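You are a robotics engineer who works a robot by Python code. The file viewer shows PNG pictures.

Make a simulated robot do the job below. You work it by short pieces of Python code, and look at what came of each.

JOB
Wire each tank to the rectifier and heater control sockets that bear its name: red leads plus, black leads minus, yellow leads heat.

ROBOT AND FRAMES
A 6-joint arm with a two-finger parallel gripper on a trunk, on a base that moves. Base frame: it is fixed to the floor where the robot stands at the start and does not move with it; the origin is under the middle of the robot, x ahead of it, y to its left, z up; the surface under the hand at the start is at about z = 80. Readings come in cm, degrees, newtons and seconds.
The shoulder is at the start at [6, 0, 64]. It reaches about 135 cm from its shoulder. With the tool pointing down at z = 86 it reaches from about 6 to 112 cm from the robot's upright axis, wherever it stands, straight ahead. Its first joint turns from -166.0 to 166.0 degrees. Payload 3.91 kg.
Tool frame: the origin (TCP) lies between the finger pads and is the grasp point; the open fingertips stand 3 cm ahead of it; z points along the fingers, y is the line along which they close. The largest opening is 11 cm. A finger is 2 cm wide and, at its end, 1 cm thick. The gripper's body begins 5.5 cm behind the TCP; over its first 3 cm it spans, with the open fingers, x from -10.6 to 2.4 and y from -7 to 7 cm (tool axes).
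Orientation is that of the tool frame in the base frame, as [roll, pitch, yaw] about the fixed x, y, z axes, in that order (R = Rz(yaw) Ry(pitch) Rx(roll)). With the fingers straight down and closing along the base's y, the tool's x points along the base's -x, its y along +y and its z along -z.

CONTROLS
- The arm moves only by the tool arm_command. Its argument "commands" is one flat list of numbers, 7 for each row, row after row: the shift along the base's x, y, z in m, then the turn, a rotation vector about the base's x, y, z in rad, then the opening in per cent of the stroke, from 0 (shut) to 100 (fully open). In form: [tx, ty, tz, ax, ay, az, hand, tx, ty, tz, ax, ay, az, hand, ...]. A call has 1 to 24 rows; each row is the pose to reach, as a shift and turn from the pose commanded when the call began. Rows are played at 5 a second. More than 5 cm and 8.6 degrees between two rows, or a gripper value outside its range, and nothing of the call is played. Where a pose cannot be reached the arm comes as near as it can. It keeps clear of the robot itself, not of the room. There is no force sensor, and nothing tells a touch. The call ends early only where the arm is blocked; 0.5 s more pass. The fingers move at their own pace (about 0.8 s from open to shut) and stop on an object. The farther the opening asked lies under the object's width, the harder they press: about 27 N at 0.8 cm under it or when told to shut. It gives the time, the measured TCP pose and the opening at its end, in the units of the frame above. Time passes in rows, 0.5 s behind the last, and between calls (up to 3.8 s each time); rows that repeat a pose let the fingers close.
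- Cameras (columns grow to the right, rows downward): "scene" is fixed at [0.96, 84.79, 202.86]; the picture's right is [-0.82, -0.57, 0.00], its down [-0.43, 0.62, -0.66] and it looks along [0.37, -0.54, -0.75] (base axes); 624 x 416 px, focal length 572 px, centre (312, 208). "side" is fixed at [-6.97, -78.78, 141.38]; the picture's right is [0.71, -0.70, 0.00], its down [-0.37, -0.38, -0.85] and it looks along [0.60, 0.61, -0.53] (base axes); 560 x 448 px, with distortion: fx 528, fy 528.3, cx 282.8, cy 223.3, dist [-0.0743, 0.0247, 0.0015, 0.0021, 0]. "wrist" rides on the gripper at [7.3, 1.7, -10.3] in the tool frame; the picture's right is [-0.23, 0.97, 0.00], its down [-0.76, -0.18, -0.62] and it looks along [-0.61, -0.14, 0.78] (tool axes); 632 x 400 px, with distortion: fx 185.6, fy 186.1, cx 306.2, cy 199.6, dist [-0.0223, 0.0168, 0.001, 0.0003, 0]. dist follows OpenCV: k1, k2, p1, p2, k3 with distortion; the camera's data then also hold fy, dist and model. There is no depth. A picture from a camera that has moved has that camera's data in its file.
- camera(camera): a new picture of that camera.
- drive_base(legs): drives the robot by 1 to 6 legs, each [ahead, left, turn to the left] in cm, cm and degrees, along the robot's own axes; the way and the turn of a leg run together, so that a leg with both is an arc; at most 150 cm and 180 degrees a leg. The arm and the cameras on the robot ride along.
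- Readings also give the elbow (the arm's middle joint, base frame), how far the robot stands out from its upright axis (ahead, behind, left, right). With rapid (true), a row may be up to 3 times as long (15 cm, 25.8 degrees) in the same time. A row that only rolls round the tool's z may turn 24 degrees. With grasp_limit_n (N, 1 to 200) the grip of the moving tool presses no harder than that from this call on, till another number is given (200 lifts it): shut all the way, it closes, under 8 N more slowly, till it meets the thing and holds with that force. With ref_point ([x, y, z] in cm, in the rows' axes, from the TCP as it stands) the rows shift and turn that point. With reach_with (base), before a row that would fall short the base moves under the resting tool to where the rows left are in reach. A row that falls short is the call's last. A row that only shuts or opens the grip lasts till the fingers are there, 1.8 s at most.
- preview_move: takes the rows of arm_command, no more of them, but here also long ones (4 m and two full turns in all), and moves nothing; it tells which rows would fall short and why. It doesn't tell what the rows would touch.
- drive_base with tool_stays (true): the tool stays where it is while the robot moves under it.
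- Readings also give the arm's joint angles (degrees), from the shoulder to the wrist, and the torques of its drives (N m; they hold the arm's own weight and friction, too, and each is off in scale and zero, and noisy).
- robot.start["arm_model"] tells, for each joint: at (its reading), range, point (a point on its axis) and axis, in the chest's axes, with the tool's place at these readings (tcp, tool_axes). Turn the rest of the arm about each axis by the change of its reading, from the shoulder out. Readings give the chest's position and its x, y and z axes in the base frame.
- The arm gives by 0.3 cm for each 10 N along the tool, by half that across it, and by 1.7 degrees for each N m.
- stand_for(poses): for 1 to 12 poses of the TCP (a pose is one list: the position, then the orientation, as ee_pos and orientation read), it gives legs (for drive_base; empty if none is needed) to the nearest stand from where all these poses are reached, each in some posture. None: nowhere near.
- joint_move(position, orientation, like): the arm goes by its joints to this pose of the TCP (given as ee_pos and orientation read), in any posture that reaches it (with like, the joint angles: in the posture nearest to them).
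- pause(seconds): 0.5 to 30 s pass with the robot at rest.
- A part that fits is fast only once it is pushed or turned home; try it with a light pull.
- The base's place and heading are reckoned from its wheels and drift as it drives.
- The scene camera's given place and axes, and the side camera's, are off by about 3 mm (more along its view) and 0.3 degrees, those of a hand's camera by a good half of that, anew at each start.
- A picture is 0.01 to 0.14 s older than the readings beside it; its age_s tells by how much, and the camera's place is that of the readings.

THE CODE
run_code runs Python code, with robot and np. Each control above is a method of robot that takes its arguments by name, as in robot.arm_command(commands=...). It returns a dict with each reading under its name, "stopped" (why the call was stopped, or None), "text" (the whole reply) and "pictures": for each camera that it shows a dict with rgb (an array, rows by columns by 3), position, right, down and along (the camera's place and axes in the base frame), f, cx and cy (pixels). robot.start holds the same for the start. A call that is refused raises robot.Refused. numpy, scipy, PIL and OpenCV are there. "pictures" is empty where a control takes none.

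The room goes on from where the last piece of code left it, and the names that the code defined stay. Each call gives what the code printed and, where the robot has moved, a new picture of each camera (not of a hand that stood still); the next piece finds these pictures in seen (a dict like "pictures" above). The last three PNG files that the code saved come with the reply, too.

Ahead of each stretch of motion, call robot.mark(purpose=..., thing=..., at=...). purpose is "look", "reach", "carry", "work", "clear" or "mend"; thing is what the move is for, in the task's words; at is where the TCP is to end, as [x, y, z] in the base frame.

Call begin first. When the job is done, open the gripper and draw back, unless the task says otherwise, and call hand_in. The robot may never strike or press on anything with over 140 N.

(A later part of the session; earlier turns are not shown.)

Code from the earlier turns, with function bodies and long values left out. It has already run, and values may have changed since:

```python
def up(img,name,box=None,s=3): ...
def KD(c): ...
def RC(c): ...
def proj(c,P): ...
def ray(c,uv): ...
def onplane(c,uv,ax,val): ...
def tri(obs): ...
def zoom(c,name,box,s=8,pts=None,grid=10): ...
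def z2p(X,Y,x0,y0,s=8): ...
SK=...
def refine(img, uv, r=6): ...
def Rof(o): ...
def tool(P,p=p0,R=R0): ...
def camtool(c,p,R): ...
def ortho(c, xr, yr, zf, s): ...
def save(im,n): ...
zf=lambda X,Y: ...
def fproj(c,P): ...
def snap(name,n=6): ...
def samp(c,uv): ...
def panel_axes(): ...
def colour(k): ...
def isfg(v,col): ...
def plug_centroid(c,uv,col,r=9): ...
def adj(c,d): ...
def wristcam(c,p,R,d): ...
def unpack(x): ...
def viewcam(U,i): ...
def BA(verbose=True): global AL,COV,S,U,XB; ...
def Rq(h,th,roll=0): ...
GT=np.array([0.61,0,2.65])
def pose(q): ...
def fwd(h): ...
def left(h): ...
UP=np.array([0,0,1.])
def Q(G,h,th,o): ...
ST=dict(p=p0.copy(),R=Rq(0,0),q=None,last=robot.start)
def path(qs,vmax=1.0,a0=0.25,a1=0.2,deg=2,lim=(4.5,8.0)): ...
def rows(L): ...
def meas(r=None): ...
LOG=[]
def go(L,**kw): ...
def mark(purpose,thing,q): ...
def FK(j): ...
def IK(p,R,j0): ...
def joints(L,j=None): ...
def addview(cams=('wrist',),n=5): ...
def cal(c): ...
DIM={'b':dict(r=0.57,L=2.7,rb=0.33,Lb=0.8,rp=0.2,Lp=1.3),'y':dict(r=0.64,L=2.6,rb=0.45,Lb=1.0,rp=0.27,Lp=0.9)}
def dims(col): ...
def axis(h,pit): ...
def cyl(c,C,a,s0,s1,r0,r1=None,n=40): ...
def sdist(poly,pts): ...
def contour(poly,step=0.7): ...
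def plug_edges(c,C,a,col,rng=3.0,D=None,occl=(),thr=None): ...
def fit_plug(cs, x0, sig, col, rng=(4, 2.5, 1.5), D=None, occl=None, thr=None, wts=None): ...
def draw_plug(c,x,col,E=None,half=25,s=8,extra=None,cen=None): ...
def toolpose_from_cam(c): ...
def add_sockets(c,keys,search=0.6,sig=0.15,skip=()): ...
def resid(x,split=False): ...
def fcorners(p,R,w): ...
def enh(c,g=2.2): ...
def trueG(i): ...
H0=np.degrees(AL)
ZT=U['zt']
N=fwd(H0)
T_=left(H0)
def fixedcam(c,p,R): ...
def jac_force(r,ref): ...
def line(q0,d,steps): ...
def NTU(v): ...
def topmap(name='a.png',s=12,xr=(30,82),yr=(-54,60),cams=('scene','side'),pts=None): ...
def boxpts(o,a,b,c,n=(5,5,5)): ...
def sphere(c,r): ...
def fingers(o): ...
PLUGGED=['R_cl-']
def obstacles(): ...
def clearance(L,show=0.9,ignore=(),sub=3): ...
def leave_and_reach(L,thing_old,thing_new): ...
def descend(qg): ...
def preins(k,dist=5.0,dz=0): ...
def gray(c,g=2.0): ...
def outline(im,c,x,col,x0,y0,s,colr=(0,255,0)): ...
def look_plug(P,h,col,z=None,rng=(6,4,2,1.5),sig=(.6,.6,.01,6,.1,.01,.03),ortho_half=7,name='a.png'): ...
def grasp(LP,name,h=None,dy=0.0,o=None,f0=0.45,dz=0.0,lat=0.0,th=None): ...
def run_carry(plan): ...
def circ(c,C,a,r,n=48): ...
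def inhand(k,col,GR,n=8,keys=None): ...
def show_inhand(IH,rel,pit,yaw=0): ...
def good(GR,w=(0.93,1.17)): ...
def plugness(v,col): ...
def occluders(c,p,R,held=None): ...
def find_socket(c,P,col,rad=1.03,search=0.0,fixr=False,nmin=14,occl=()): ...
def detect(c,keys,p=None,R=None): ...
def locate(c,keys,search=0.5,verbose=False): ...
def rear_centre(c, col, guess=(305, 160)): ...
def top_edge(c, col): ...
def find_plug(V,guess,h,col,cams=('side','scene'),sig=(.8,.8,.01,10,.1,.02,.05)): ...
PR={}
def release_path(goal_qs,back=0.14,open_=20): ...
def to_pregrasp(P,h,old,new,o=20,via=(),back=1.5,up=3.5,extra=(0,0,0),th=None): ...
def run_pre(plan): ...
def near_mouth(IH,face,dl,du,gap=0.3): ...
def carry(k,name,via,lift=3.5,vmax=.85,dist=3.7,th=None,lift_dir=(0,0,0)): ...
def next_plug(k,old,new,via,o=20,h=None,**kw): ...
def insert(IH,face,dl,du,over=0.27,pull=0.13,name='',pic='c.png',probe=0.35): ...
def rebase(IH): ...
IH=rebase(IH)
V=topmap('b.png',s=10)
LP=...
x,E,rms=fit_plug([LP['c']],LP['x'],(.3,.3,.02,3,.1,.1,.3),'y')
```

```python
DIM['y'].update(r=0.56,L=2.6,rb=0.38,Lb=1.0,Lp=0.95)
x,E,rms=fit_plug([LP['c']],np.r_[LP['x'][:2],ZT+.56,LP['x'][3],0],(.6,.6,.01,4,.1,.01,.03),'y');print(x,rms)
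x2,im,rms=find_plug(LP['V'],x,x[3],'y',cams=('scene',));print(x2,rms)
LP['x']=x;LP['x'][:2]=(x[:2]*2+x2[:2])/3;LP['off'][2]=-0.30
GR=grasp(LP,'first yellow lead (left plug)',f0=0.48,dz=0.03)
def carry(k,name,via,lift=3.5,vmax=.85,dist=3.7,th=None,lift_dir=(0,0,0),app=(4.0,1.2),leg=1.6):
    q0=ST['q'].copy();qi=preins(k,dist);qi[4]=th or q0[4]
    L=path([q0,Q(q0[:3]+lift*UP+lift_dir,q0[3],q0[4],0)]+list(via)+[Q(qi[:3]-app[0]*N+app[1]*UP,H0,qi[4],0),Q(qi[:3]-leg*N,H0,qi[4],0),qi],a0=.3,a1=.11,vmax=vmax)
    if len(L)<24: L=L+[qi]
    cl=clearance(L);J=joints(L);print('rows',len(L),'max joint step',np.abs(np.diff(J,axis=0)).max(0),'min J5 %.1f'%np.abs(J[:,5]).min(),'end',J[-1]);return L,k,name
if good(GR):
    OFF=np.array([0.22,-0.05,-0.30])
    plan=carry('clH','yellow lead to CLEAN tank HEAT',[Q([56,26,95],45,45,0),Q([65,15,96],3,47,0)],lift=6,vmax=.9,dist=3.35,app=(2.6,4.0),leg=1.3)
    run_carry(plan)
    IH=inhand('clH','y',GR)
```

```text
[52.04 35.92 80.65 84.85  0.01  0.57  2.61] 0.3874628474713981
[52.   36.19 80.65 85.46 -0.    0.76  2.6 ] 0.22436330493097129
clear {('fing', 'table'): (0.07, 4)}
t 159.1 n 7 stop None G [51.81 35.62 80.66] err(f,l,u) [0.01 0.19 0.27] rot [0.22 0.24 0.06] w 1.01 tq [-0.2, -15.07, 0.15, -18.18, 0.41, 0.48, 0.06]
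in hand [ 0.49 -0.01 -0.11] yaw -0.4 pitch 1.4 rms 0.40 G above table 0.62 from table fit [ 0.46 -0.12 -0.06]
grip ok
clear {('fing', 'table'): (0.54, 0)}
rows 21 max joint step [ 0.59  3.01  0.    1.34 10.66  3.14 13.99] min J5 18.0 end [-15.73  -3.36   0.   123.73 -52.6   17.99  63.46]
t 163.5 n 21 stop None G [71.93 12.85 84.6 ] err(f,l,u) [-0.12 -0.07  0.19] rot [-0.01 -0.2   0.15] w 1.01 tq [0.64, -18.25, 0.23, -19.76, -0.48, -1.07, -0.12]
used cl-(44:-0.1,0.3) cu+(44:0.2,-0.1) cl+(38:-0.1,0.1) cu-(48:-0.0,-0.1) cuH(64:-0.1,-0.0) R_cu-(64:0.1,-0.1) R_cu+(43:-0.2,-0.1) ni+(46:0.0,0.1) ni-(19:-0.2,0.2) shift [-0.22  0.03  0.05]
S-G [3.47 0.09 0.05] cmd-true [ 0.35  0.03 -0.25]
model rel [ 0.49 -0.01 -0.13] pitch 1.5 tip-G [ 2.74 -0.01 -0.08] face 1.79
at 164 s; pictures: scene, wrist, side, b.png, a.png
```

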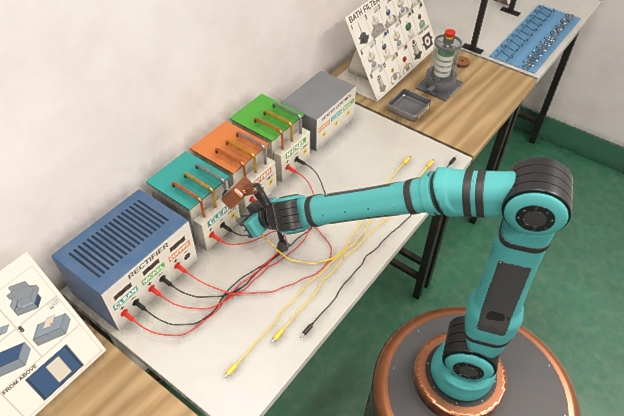

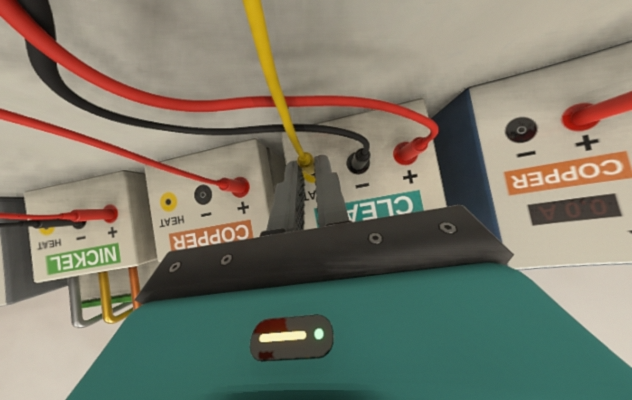

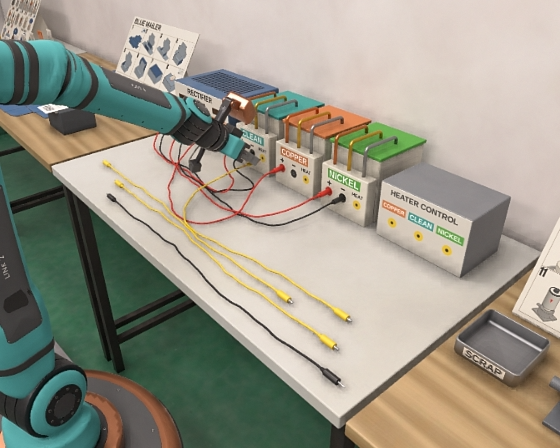

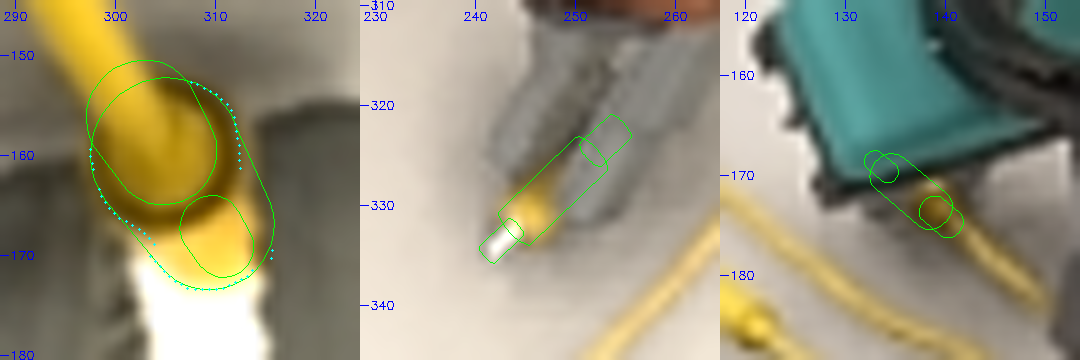

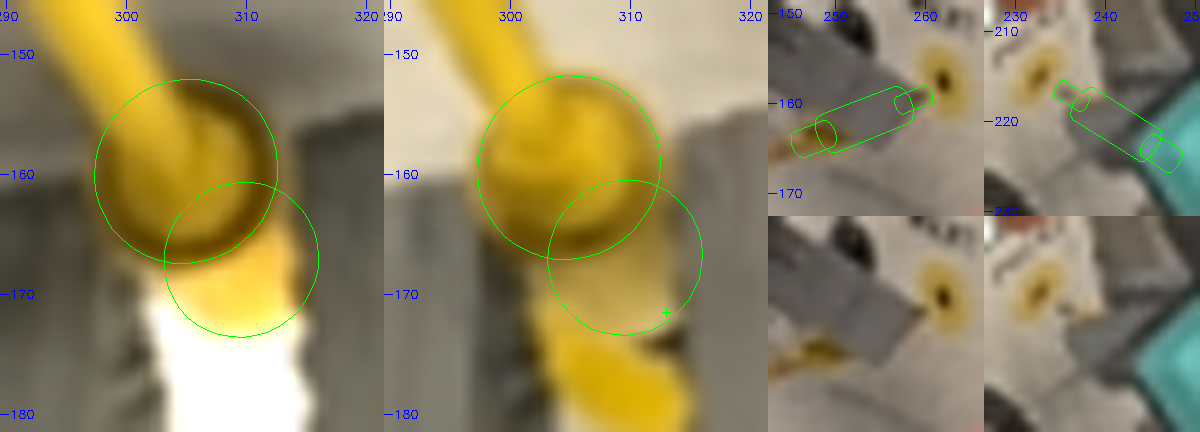

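```python
IH=near_mouth(IH,1.79,-0.01,-0.07,gap=0.25)
ok=insert(IH,1.79,-0.01,-0.07,name='yellow plug in CLEAN tank HEAT',pull=0.11)
```

```text
t 164.4 n 3 stop None G [72.43 12.87 84.75] err(f,l,u) [-0.1  -0.12  0.22] rot [-0.07 -0.2   0.17] w 1.01 tq [0.28, -18.08, 0.75, -20.3, -0.58, -1.04, -0.09]
at mouth S-G [ 2.89 -0.   -0.01] cmd-true [ 0.25  0.04 -0.19]
t 165.5 n 4 stop None G [72.72 12.84 84.7 ] err(f,l,u) [-0.31 -0.14  0.11] rot [-0.06  0.1  -0.03] w 1.01 tq [-0.23, -18.36, 0.23, -23.32, -0.75, -2.2, 0.0]
entered: S-G [ 2.51  0.   -0.1 ] lag [ 0.12  0.01 -0.03] plug shift px 0.19 force [4.42 1.98 1.86]
t 166.6 n 4 stop None G [73.46 12.79 84.81] err(f,l,u) [-0.51 -0.15  0.22] rot [-0.05  0.3  -0.03] w 1.01 tq [2.98, -17.54, 0.42, -25.25, -1.34, -2.74, 0.36]
pressed: S-G [ 1.82  0.   -0.14] lag [ 0.37  0.01 -0.07] plug shift px 0.25 force [10.79 -1.12  2.11]
t 167.3 n 2 stop None G [73.46 12.8  84.81] err(f,l,u) [-0.03 -0.14  0.23] rot [-0.01 -0.1   0.15] w 1.01 tq [-0.56, -20.79, 0.7, -21.21, 0.13, -1.19, -0.73]
pulled:  S-G [ 1.81  0.01 -0.14] lag [-0.13  0.02 -0.07] plug shift px 0.25 force [-3.35  0.53  3.04]
moved [ 0.02 -0.01 -0.01] by reading [-0.    0.01  0.  ]
HELD
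at 167 s; pictures: scene, wrist, side, c.png
```

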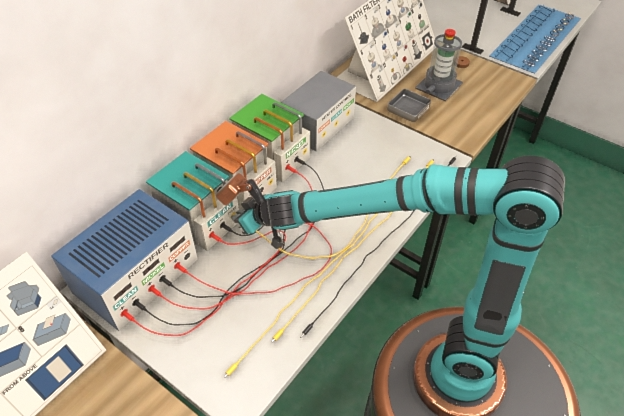

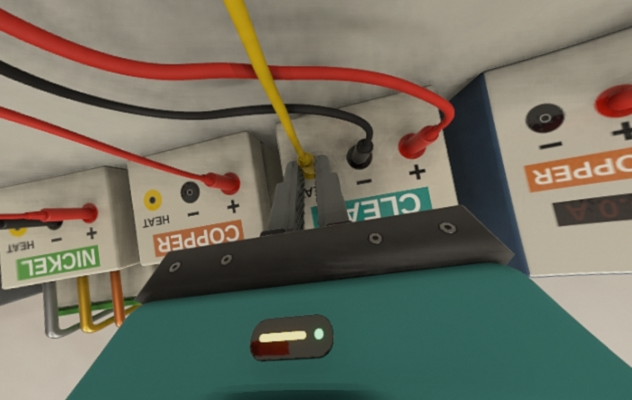

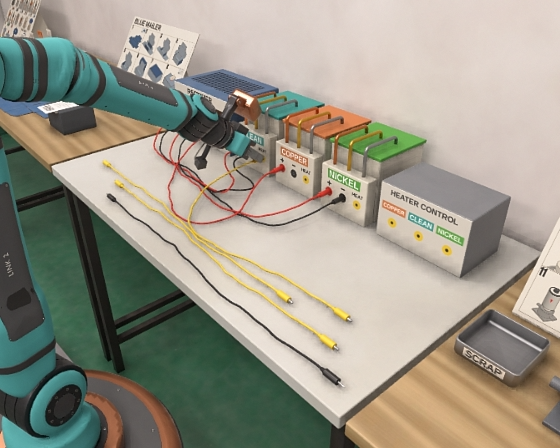

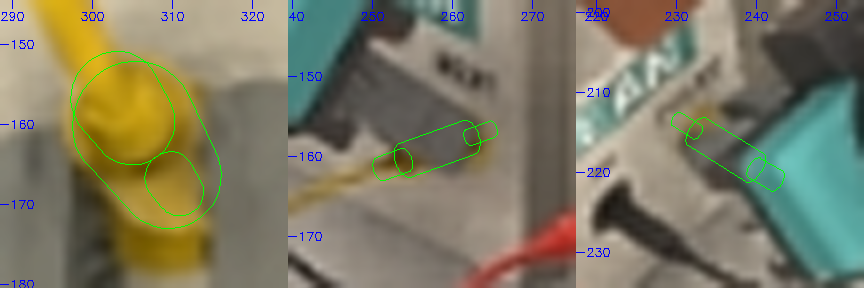

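```python
def find_plug(V,guess,h,col,cams=('side','scene'),sig=(.8,.8,.01,10,.1,.02,.05)):
    cs=[cal(V[k]) for k in cams]
    x,E,rms=fit_plug(cs,np.r_[guess[:2],ZT+dims(col)['r'],h,0],sig,col,rng=(2,2,1.5,1.2),D=dict(dims(col),r=0.66) if col=='y' else None)
    return x,np.vstack([draw_plug(c,x,col,e,half=16,s=7) for c,e in zip(cs,E)]),rms
OFF=np.array([0.12,0.0,-0.27])
LP=next_plug('6R','yellow plug in CLEAN tank HEAT','CLEAN heat lead (other plug)',[Q([66,8,96],-8,47,20),Q([52,-24,95],-70,48,20)],o=20)
```

```text
6R [ 48.   -36.93  80.65 -92.57   0.     0.66   2.6 ] moved [-0.03  0.06] 0.34
clear {('brown', 'clpipes'): (1.06, 0), ('fing', 'table'): (0.11, 20), ('fing', 'clbox'): (0.38, 0), ('fing', 'plugcl-'): (1.08, 0), ('fing', 'plugclH'): (-0.07, 0)}
rows 20 J [[-15.28  -1.99   0.   122.1  -51.45  17.84  62.  ]
 [  2.6  -18.03   0.   124.11 -47.88  50.08  74.24]
 [ 22.35  -7.16   0.   128.02 -59.85  56.47 104.32]]
t 167.9 n 1 stop None G [73.48 12.85 84.83] err(f,l,u) [-0.15 -0.09  0.25] rot [-0.01 -0.1   0.15] w 2.27 tq [0.16, -18.71, 0.6, -19.82, -0.51, -1.0, -0.04]
t 172.7 n 19 stop None G [ 48.2  -34.98  84.09] err(f,l,u) [ 0.03 -0.01  0.16] rot [-0.2   0.07 -0.  ] w 2.27 tq [-0.06, -12.81, 0.5, -17.62, -0.96, 0.34, -0.03]
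used H_ni(53:-0.0,0.0) shift [-0.02 -0.03  0.01]
plug [ 48.2  -36.95  80.65 -92.33   0.02   0.55   2.62] vs guess [ 0.2  -0.03] rms 0.40 n 67 cmd-true [ 0.03  0.05 -0.17]
at 173 s; pictures: scene, wrist, side, a.png
```

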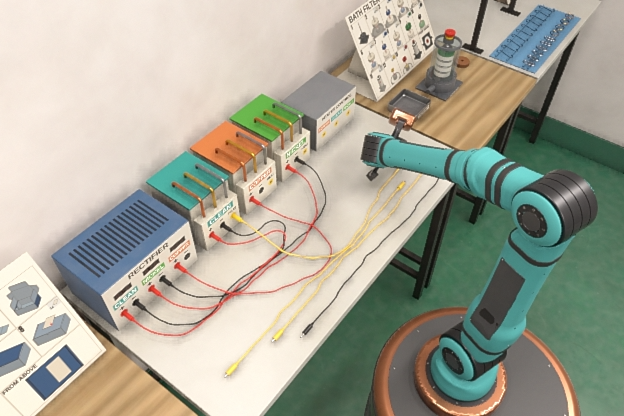

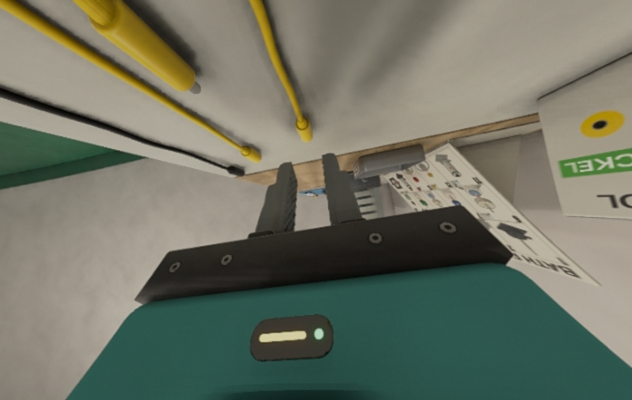

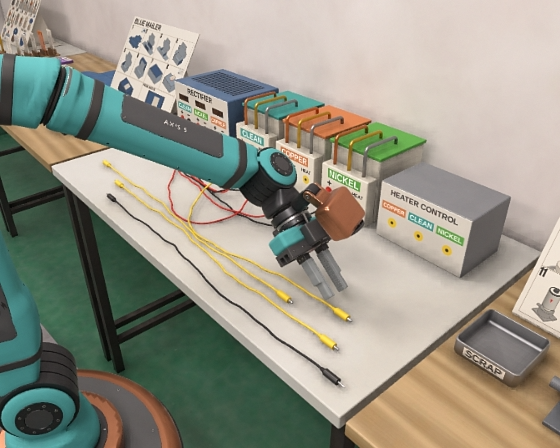

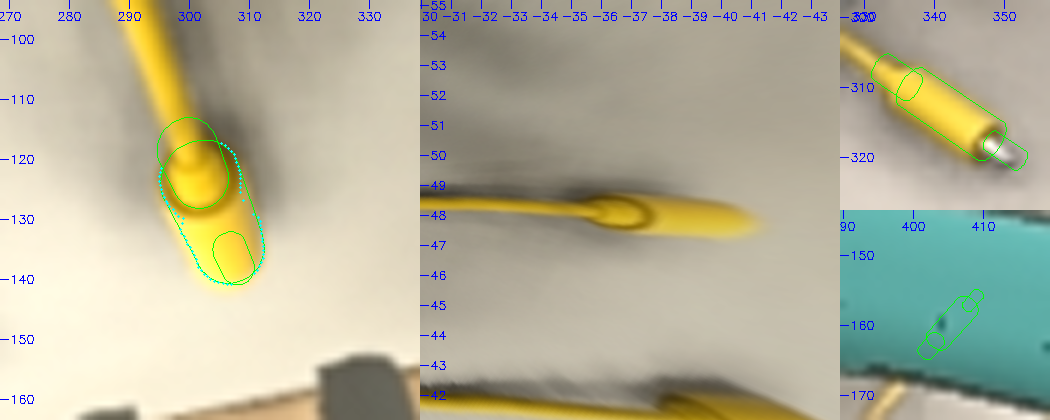

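```python
LP['off'][2]=-0.25
GR=grasp(LP,'CLEAN heat lead (other plug)',f0=0.48,dz=0.03)
if good(GR):
    OFF=np.array([0.2,0.0,-0.27])
    plan=carry('H_cl','yellow lead to heater control CLEAN',[Q([55,-34.5,88],-40,42,0)],lift=4,vmax=.9,dist=3.2)
    run_carry(plan)
    IH=inhand('H_cl','y',GR)
```

```text
clear {('fing', 'table'): (0.12, 4)}
t 174.6 n 7 stop None G [ 48.23 -36.52  80.73] err(f,l,u) [ 0.1  -0.01  0.3 ] rot [-0.09  0.13 -0.12] w 1.07 tq [0.57, -15.16, 0.33, -17.69, -0.95, 0.42, -0.05]
in hand [ 0.5   0.01 -0.09] yaw -1.1 pitch -0.8 rms 0.24 G above table 0.65 from table fit [ 0.44 -0.02 -0.09]
grip ok
clear {('fing', 'table'): (0.54, 0)}
rows 20 max joint step [ 1.4   1.86  0.    1.12 16.07  4.98 20.68] min J5 20.6 end [ 36.48   3.23   0.   116.5   60.28  29.16 -79.91]
t 178.8 n 20 stop None G [ 69.54 -35.26  84.64] err(f,l,u) [-0.16 -0.08  0.2 ] rot [ 0.18 -0.21 -0.12] w 1.07 tq [-0.23, -22.68, 0.63, -19.39, 0.33, -0.46, -0.07]
used H_cu(64:0.1,0.0) H_ni(64:-0.1,0.0) niH(64:-0.0,-0.0) ni-(46:-0.0,0.1) shift [-0.1   0.14  0.09]
S-G [ 3.27 -0.07 -0.02] cmd-true [ 0.26 -0.07 -0.29]
model rel [ 0.5   0.01 -0.11] pitch 1.5 tip-G [ 2.75  0.01 -0.05] face 1.8
at 179 s; pictures: scene, wrist, side, b.png, a.png
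```

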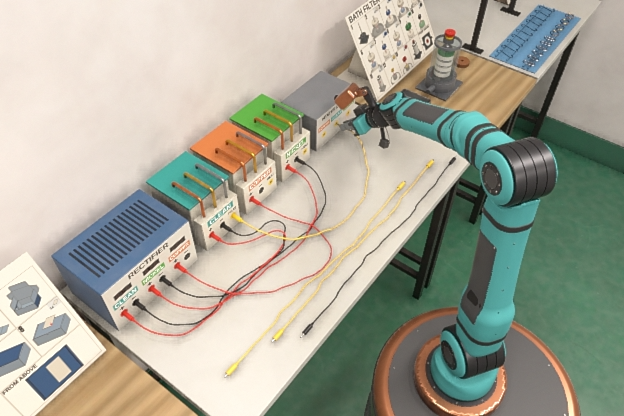

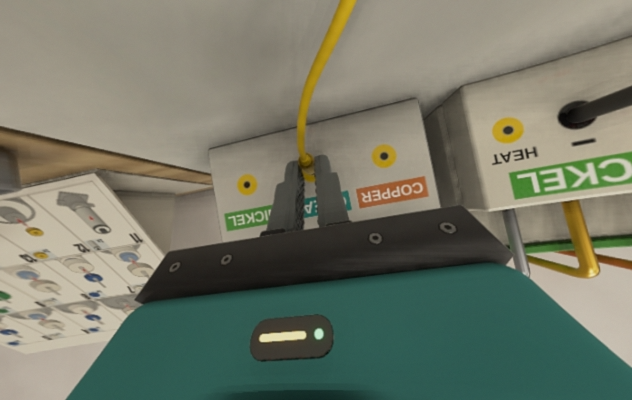

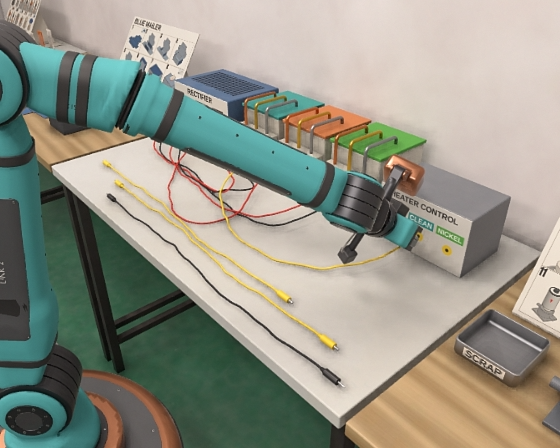

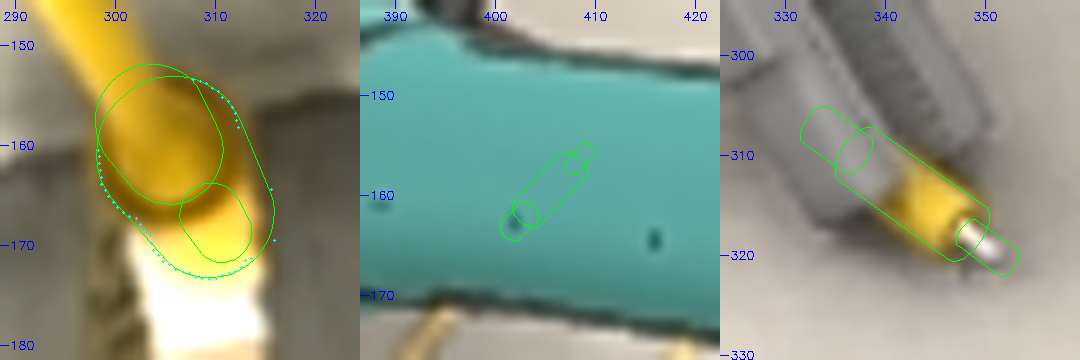

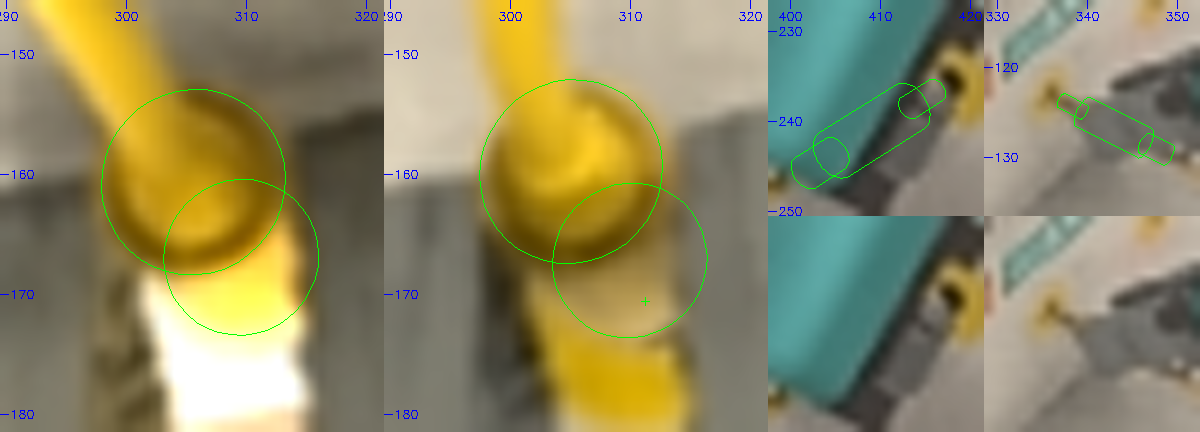

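```python
if insert(IH,1.79,0.0,-0.09,name='yellow plug in heater control CLEAN',pull=0.11):
    V=topmap('b.png',s=10,cams=('scene',))
    print(find_plug(V,PR['7L'],87,'y',cams=('scene',))[0])
```

```text
t 180.1 n 4 stop None G [ 70.22 -35.39  84.73] err(f,l,u) [-0.35 -0.1   0.23] rot [0.33 0.08 0.23] w 1.06 tq [-0.81, -24.11, 0.54, -22.04, 0.6, -1.65, 0.02]
entered: S-G [ 2.53  0.03 -0.07] lag [0.14 0.03 0.02] plug shift px 0.00 force [ 2.97 -0.88  2.64]
t 181.1 n 4 stop None G [ 70.86 -35.46  84.74] err(f,l,u) [-0.65 -0.14  0.24] rot [ 0.02  0.3  -0.05] w 1.06 tq [-3.56, -21.1, 0.8, -24.3, 1.48, -2.1, -0.36]
pressed: S-G [ 1.97  0.03 -0.07] lag [0.52 0.03 0.02] plug shift px 0.12 force [13.07 -1.55  1.02]
t 181.6 n 2 stop None G [ 70.86 -35.44  84.72] err(f,l,u) [-0.02 -0.13  0.22] rot [ 0.06 -0.    0.13] w 1.06 tq [0.27, -22.8, 0.95, -19.72, -0.06, -0.79, 0.24]
pulled:  S-G [ 1.96  0.03 -0.06] lag [-0.12  0.03  0.03] plug shift px 0.12 force [-0.07 -0.82  0.25]
moved [ 0.01 -0.   -0.01] by reading [-0.01  0.02 -0.02]
HELD
[48.55 46.46 80.65 87.26  0.    0.71  2.59]
at 182 s; pictures: scene, wrist, side, c.png, b.png
```

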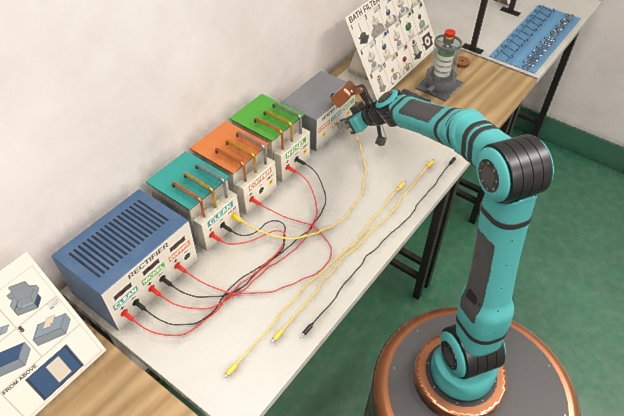

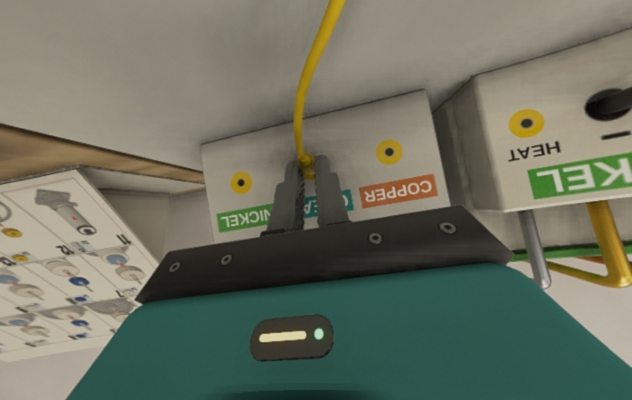

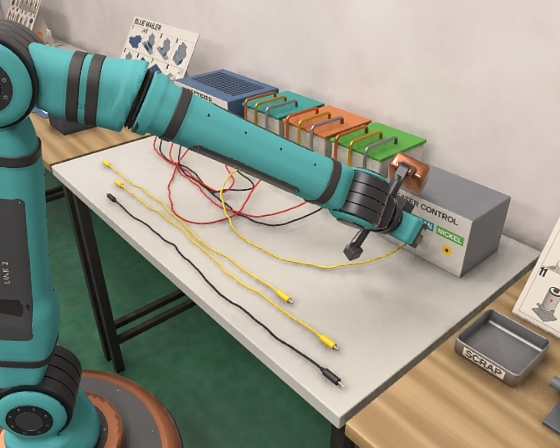

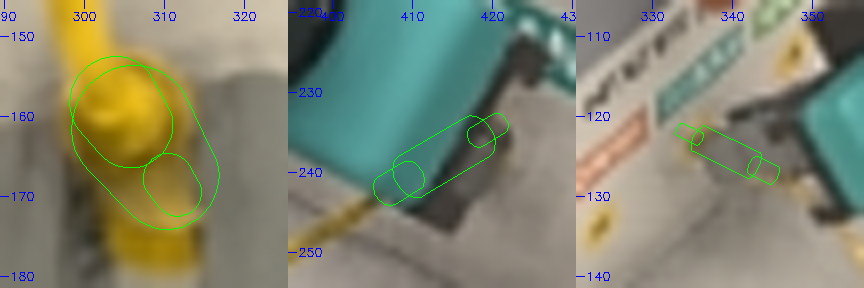

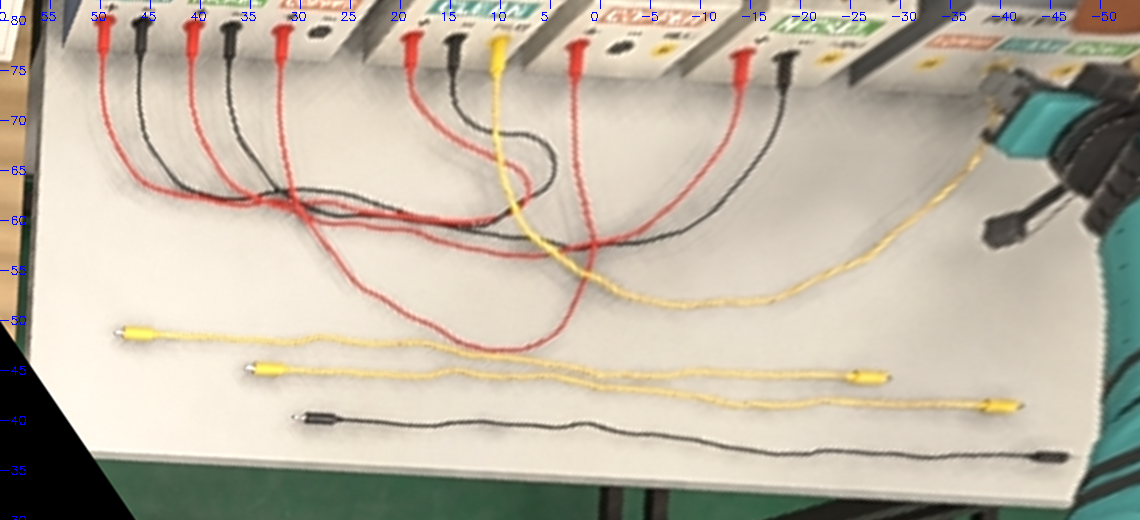

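```python
LP=next_plug('7R','yellow plug in heater control CLEAN','second yellow lead (right plug)',[Q([56,-30,92],-40,42,20)],o=16)
def seat(V,ks,cams=('side','scene'),name='b.png',s=9,half=14):
    ims=[]
    for k in ks:
        col=colour(k);D=dims(col);cs=[cal(V[c]) for c in cams];x=np.r_[S[k]-D['L']/2*N,H0,0]
        ims.append(np.vstack([np.vstack([draw_plug(c,x,col,half=half,s=s),(lambda u:zoom(c,None,(int(u[0]-half),int(u[1]-half),int(u[0]-half)+2*half,int(u[1]-half)+2*half),s,grid=0))(fproj(c,x[:3]))]) for c in cs]))
    save(np.hstack(ims),name)
seat(addview(('side',),12),['H_cl'],cams=('side',),s=12,half=18)
```

```text
7R [ 44.24 -26.6   80.65 -94.02   0.     0.65   2.59] moved [-0.    0.07] 0.36
clear {('fing', 'heater'): (0.59, 0), ('fing', 'table'): (0.11, 18), ('fing', 'plugH_cl'): (-0.08, 0)}
rows 18 J [[ 35.83   4.25   0.   115.24  59.7   28.79 -78.88]
 [ 20.74 -16.32   0.   127.2  -42.99  39.21  64.47]
 [ 10.52 -13.28   0.   133.4  -56.06  66.56 110.51]]
t 183.1 n 1 stop None G [ 70.87 -35.5   84.79] err(f,l,u) [-0.15 -0.18  0.29] rot [ 0.13 -0.01  0.1 ] w 2.24 tq [-0.07, -24.31, 0.7, -19.0, 0.25, -0.31, -0.06]
t 187.5 n 17 stop None G [ 44.47 -24.82  84.29] err(f,l,u) [ 0.19 -0.1   0.36] rot [-0.2  -0.05 -0.  ] w 1.86 tq [-0.23, -8.3, 0.53, -18.0, -1.11, 0.52, 0.02]
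used H_ni(45:0.1,0.0) shift [0.05 0.04 0.03]
plug [ 44.36 -26.7   80.65 -92.82   0.01   0.56   2.61] vs guess [ 0.12 -0.1 ] rms 0.48 n 67 cmd-true [ 0.05  0.15 -0.39]
at 187 s; pictures: scene, wrist, side, a.png, b.png
```

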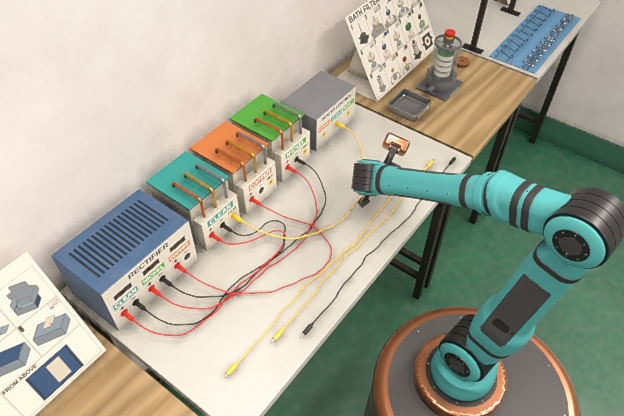

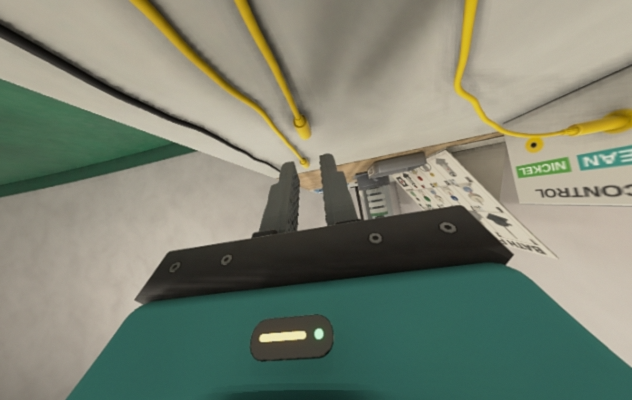

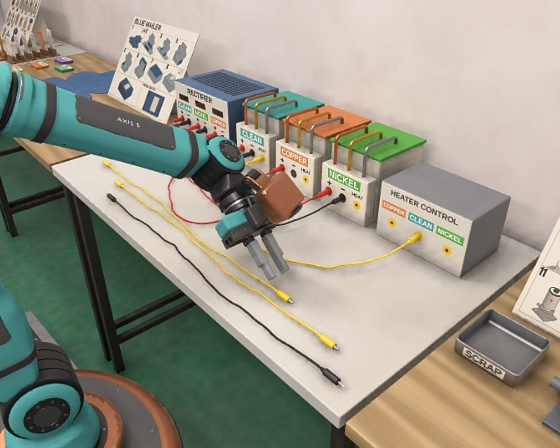

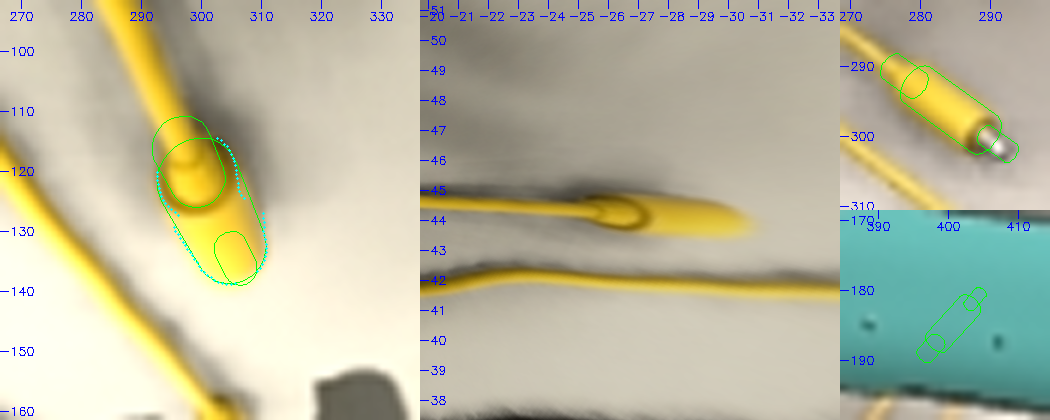

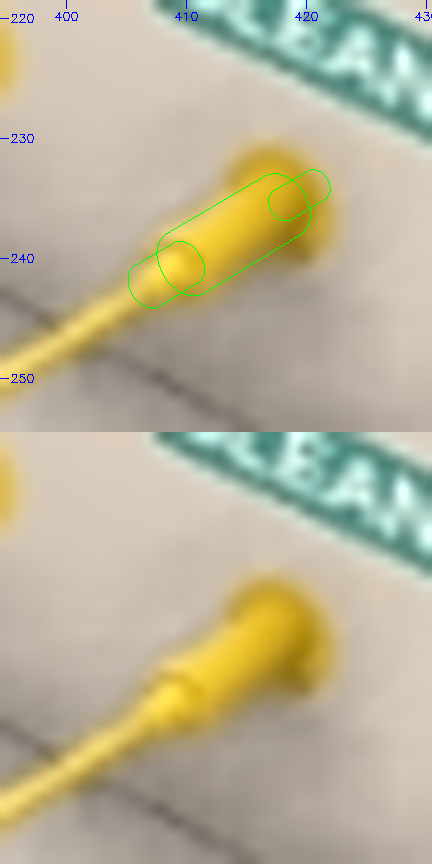

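```python
c=LP['c'];x=np.r_[S['H_cl']-1.3*N,H0,0]
save(np.vstack([draw_plug(enh(c,1.1),x,'y',half=45,s=9)[200:620],zoom(enh(c,1.1),None,(542,78,632,168),9)[200:620]]),'a.png')
```

```text
at 187 s; pictures: a.png
```

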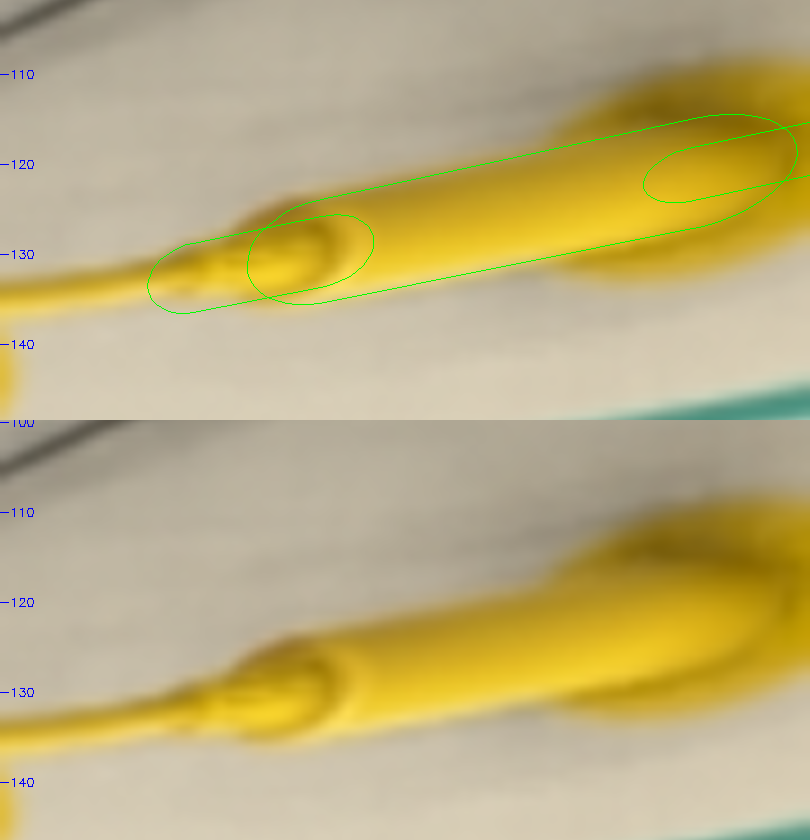

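```python
LP['off'][2]=-0.32
GR=grasp(LP,'second yellow lead (right plug)',f0=0.50,dz=0.03)
if good(GR):
    OFF=np.array([0.24,-0.06,-0.27])
    plan=carry('H_cu','yellow lead to heater control COPPER',[Q([54,-27,89],-40,42,0)],lift=4,vmax=.9,dist=3.3)
    run_carry(plan)
    IH=inhand('H_cu','y',GR)
```

```text
clear {('fing', 'table'): (0.05, 4)}
t 189.3 n 7 stop None G [ 44.45 -26.18  80.8 ] err(f,l,u) [0.12 0.01 0.43] rot [-0.4   0.08  0.04] w 1.02 tq [-0.06, -9.6, 0.91, -17.66, -1.01, 0.6, -0.05]
in hand [ 0.52  0.01 -0.05] yaw -0.1 pitch -1.0 rms 0.42 G above table 0.62 from table fit [ 0.5  -0.03 -0.06]
grip ok
clear {('fing', 'table'): (0.47, 0)}
rows 20 max joint step [ 1.9   2.13  0.    1.15 17.65  5.3  22.25] min J5 19.7 end [ 30.76   0.1    0.   120.03  58.87  24.68 -75.13]
t 194.2 n 20 stop None G [ 69.84 -28.82  84.66] err(f,l,u) [-0.14 -0.18  0.23] rot [-0.06  0.   -0.23] w 1.03 tq [-0.16, -21.27, 0.2, -18.5, 0.16, -0.66, -0.1]
used H_cl(27:0.4,0.2) niH(64:0.0,-0.1) H_ni(64:-0.0,-0.0) ni-(46:-0.1,0.1) ni+(24:0.3,-0.0) shift [-0.01  0.21  0.  ]
S-G [3.22 0.02 0.04] cmd-true [ 0.16 -0.04 -0.23]
model rel [ 0.52  0.01 -0.07] pitch 1.5 tip-G [ 2.77  0.01 -0.01] face 1.82
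at 194 s; pictures: scene, wrist, side, b.png, a.png
```

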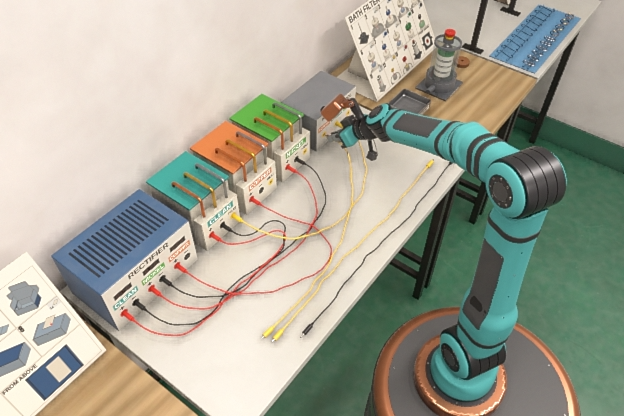

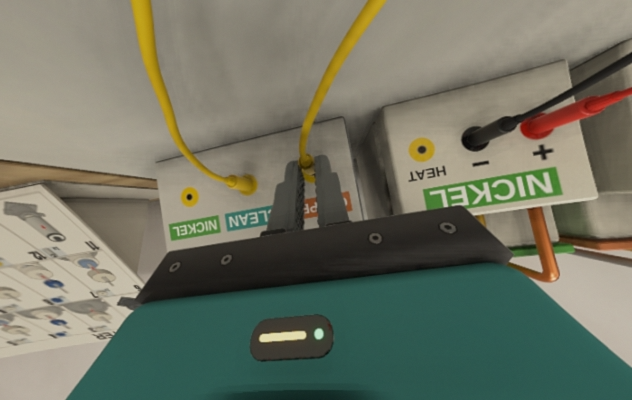

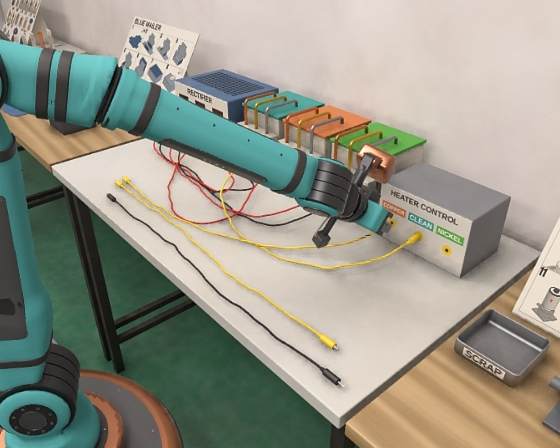

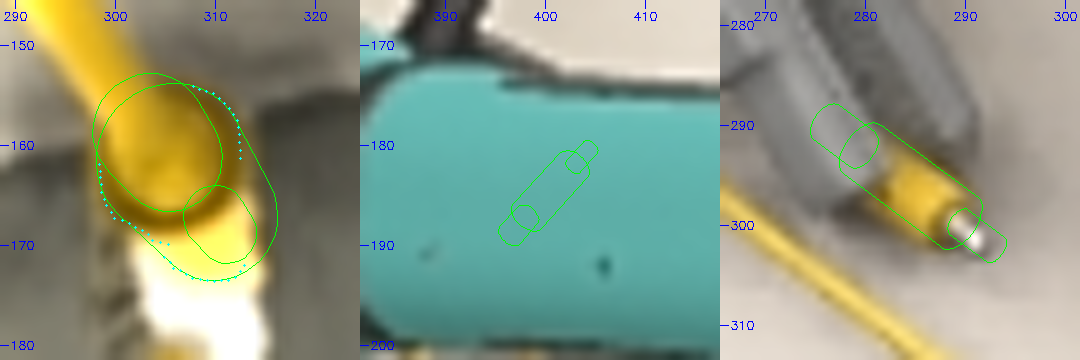

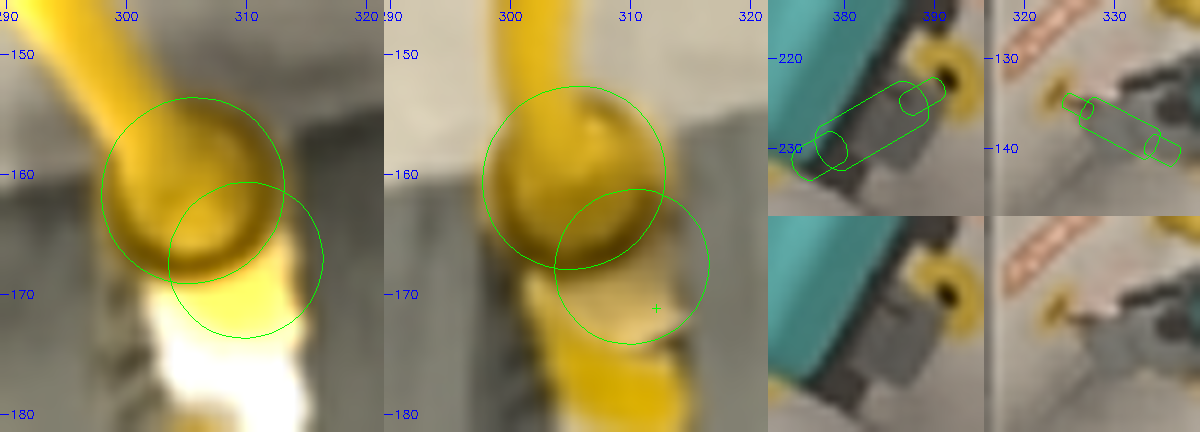

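```python
ok=insert(IH,1.85,0.0,-0.045,name='yellow plug in heater control COPPER',pull=0.12)
V=addview(('scene','side'),6)
g=onplane(cal(V['scene']),(267,333.5),2,ZT+.56);print(g)
x,im1,rms=find_plug(V,g,88,'y',cams=('scene',));print(x,rms);PR['7L']=x
x,im2,rms=find_plug(V,PR['8L'],87,'y',cams=('scene',));print(x,rms);PR['8L']=x
save(np.hstack([np.vstack([im1,im2]),ortho(cal(V['scene']),(38,60),(0,45),ZT+.3,20.37)[:448]]),'b.png')
```

```text
t 195.3 n 4 stop None G [ 70.38 -28.79  84.69] err(f,l,u) [-0.37 -0.13  0.17] rot [0.07 0.1  0.13] w 1.03 tq [-0.8, -20.71, 0.72, -22.05, 0.44, -1.46, -0.1]
entered: S-G [ 2.69  0.02 -0.07] lag [ 0.24  0.02 -0.02] plug shift px 0.12 force [ 7.   -1.77  1.3 ]
NOT OK
[47.3  34.54 80.65]
[47.36 33.92 80.65 83.28  0.    0.7   2.61] 0.14721202220369214
[45.07 33.4  80.65 87.61  0.    0.78  2.6 ] 0.2192724326086162
at 195 s; pictures: scene, wrist, side, c.png, b.png
```

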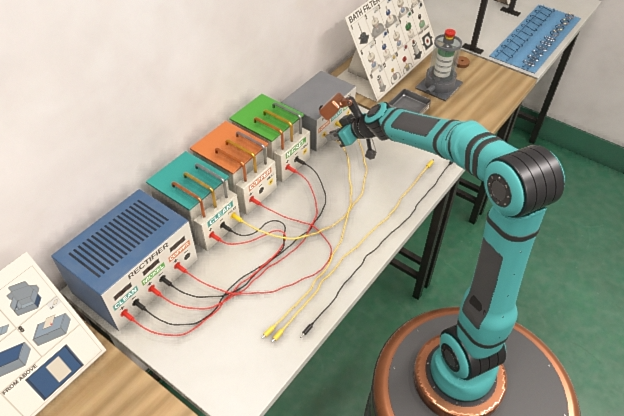

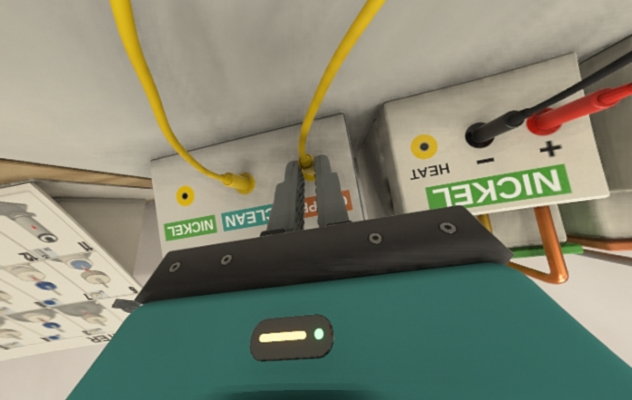

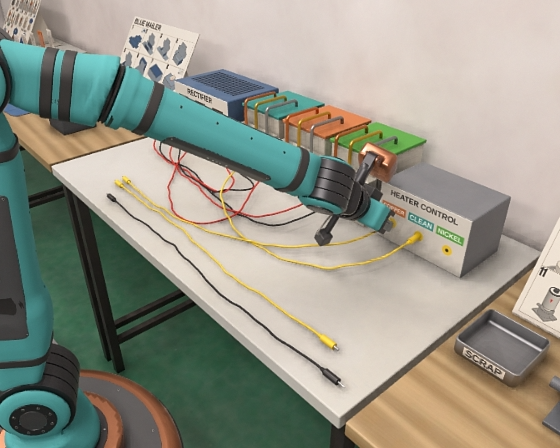

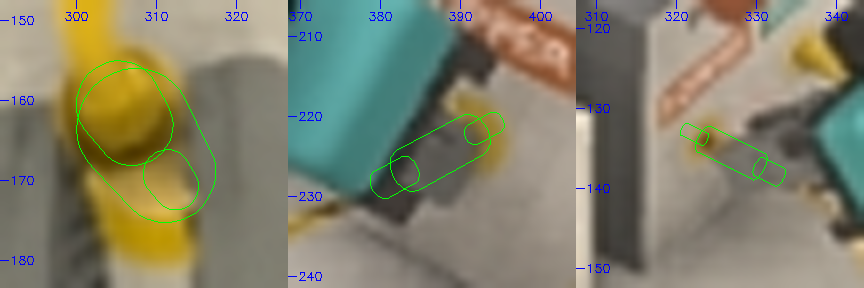

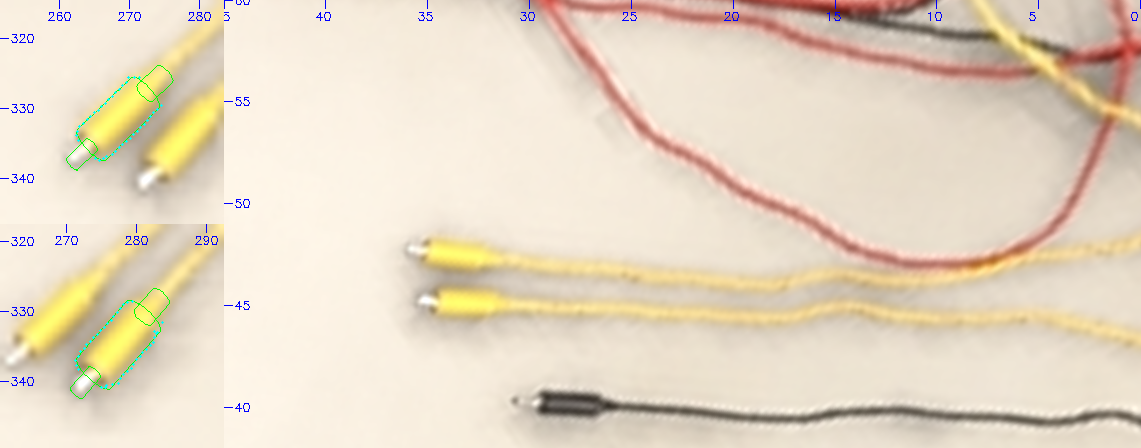

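```python
def resume(IH,face,name,step=0.2,over=0.30,pull=0.12,pic='c.png'):
    k=IH['k'];col=IH['col'];te0=top_edge(IH['c'],col);keys=sorted(SK,key=lambda j:abs(S[j][1]-S[k][1]))[:11];off0=IH['off0']
    def state(tag):
        V=addview(('wrist',),4);c,p,R=locate(V['wrist'],keys);G=p+R@GT
        lag=NTU(ST['q'][:3]-off0-G);sl=top_edge(c,col)-te0;F=jac_force(ST['last'],IH['ref'])
        print(tag,'S-G',NTU(S[k]-G),'lag',lag,'plug shift px %.2f'%sl,'force',F);return c,G,lag,sl,F
    c,G0,lag,sl,F=state('now:    ')
    mark('work','press '+name+' home',ST['q']);go(line(ST['q'],step*N,[.5,.5]));c,G1,lag,sl,F=state('fed:    ')
    ok=NTU(G1-G0)[0]>0.45*step and abs(sl)<0.6
    if ok:
        d=NTU(S[k]-G1)[0]-face-lag[0]+over
        r=go(line(ST['q'],d*N,[.3,.3,.25,.15]));c,Ga,lag,sl,F=state('pressed:')
        ok=abs(NTU(S[k]-Ga)[0]-face)<0.25 and lag[0]>0.15 and abs(sl)<1.6
        if ok:
            L=line(ST['q'],-(lag[0]+pull)*N,[.3,.14]);mark('work','light pull on '+name,L[-1]);go(L);c,Gb,lag,sl,F=state('pulled: ')
            ok=NTU(Gb-Ga)[0]>-0.06
            if ok and k not in PLUGGED: PLUGGED.append(k)
    x=np.r_[S[k]-dims(col)['L']/2*N,H0,0];save(draw_plug(enh(c,1.6),x,col,half=18,s=8),pic);print('HELD' if ok else 'NOT OK');return ok
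IH['off0']=LOG[-2][0][:3]-IH['G']
ok=resume(IH,1.92,'yellow plug in heater control COPPER',over=0.38)
```

```text
now:     S-G [ 2.69  0.02 -0.07] lag [ 0.24  0.02 -0.02] plug shift px 0.06 force [ 7.   -1.77  1.3 ]
t 195.9 n 2 stop None G [ 70.55 -28.77  84.84] err(f,l,u) [-0.4  -0.1   0.32] rot [0.07 0.2  0.13] w 1.03 tq [-0.74, -20.4, 1.21, -23.41, 0.9, -1.76, -0.27]
fed:     S-G [ 2.56  0.02 -0.07] lag [ 0.31  0.02 -0.03] plug shift px 0.19 force [ 9.68 -2.83  1.74]
t 197.0 n 4 stop None G [ 71.16 -28.78  84.79] err(f,l,u) [-0.5  -0.08  0.27] rot [-0.03  0.6  -0.13] w 1.03 tq [-3.98, -21.06, -0.24, -25.56, 1.32, -1.57, -0.31]
pressed: S-G [ 1.96  0.   -0.15] lag [ 0.42  0.   -0.1 ] plug shift px 0.44 force [14.35  0.26  3.46]
t 197.6 n 2 stop None G [ 71.15 -28.79  84.77] err(f,l,u) [ 0.03 -0.09  0.25] rot [-0.18  0.31 -0.18] w 1.03 tq [-1.09, -22.79, 0.14, -20.4, 0.22, -0.15, 0.14]
pulled:  S-G [ 1.95 -0.   -0.13] lag [-0.12 -0.   -0.09] plug shift px 0.44 force [1.15 1.11 2.4 ]
HELD
at 198 s; pictures: scene, wrist, side, c.png
```

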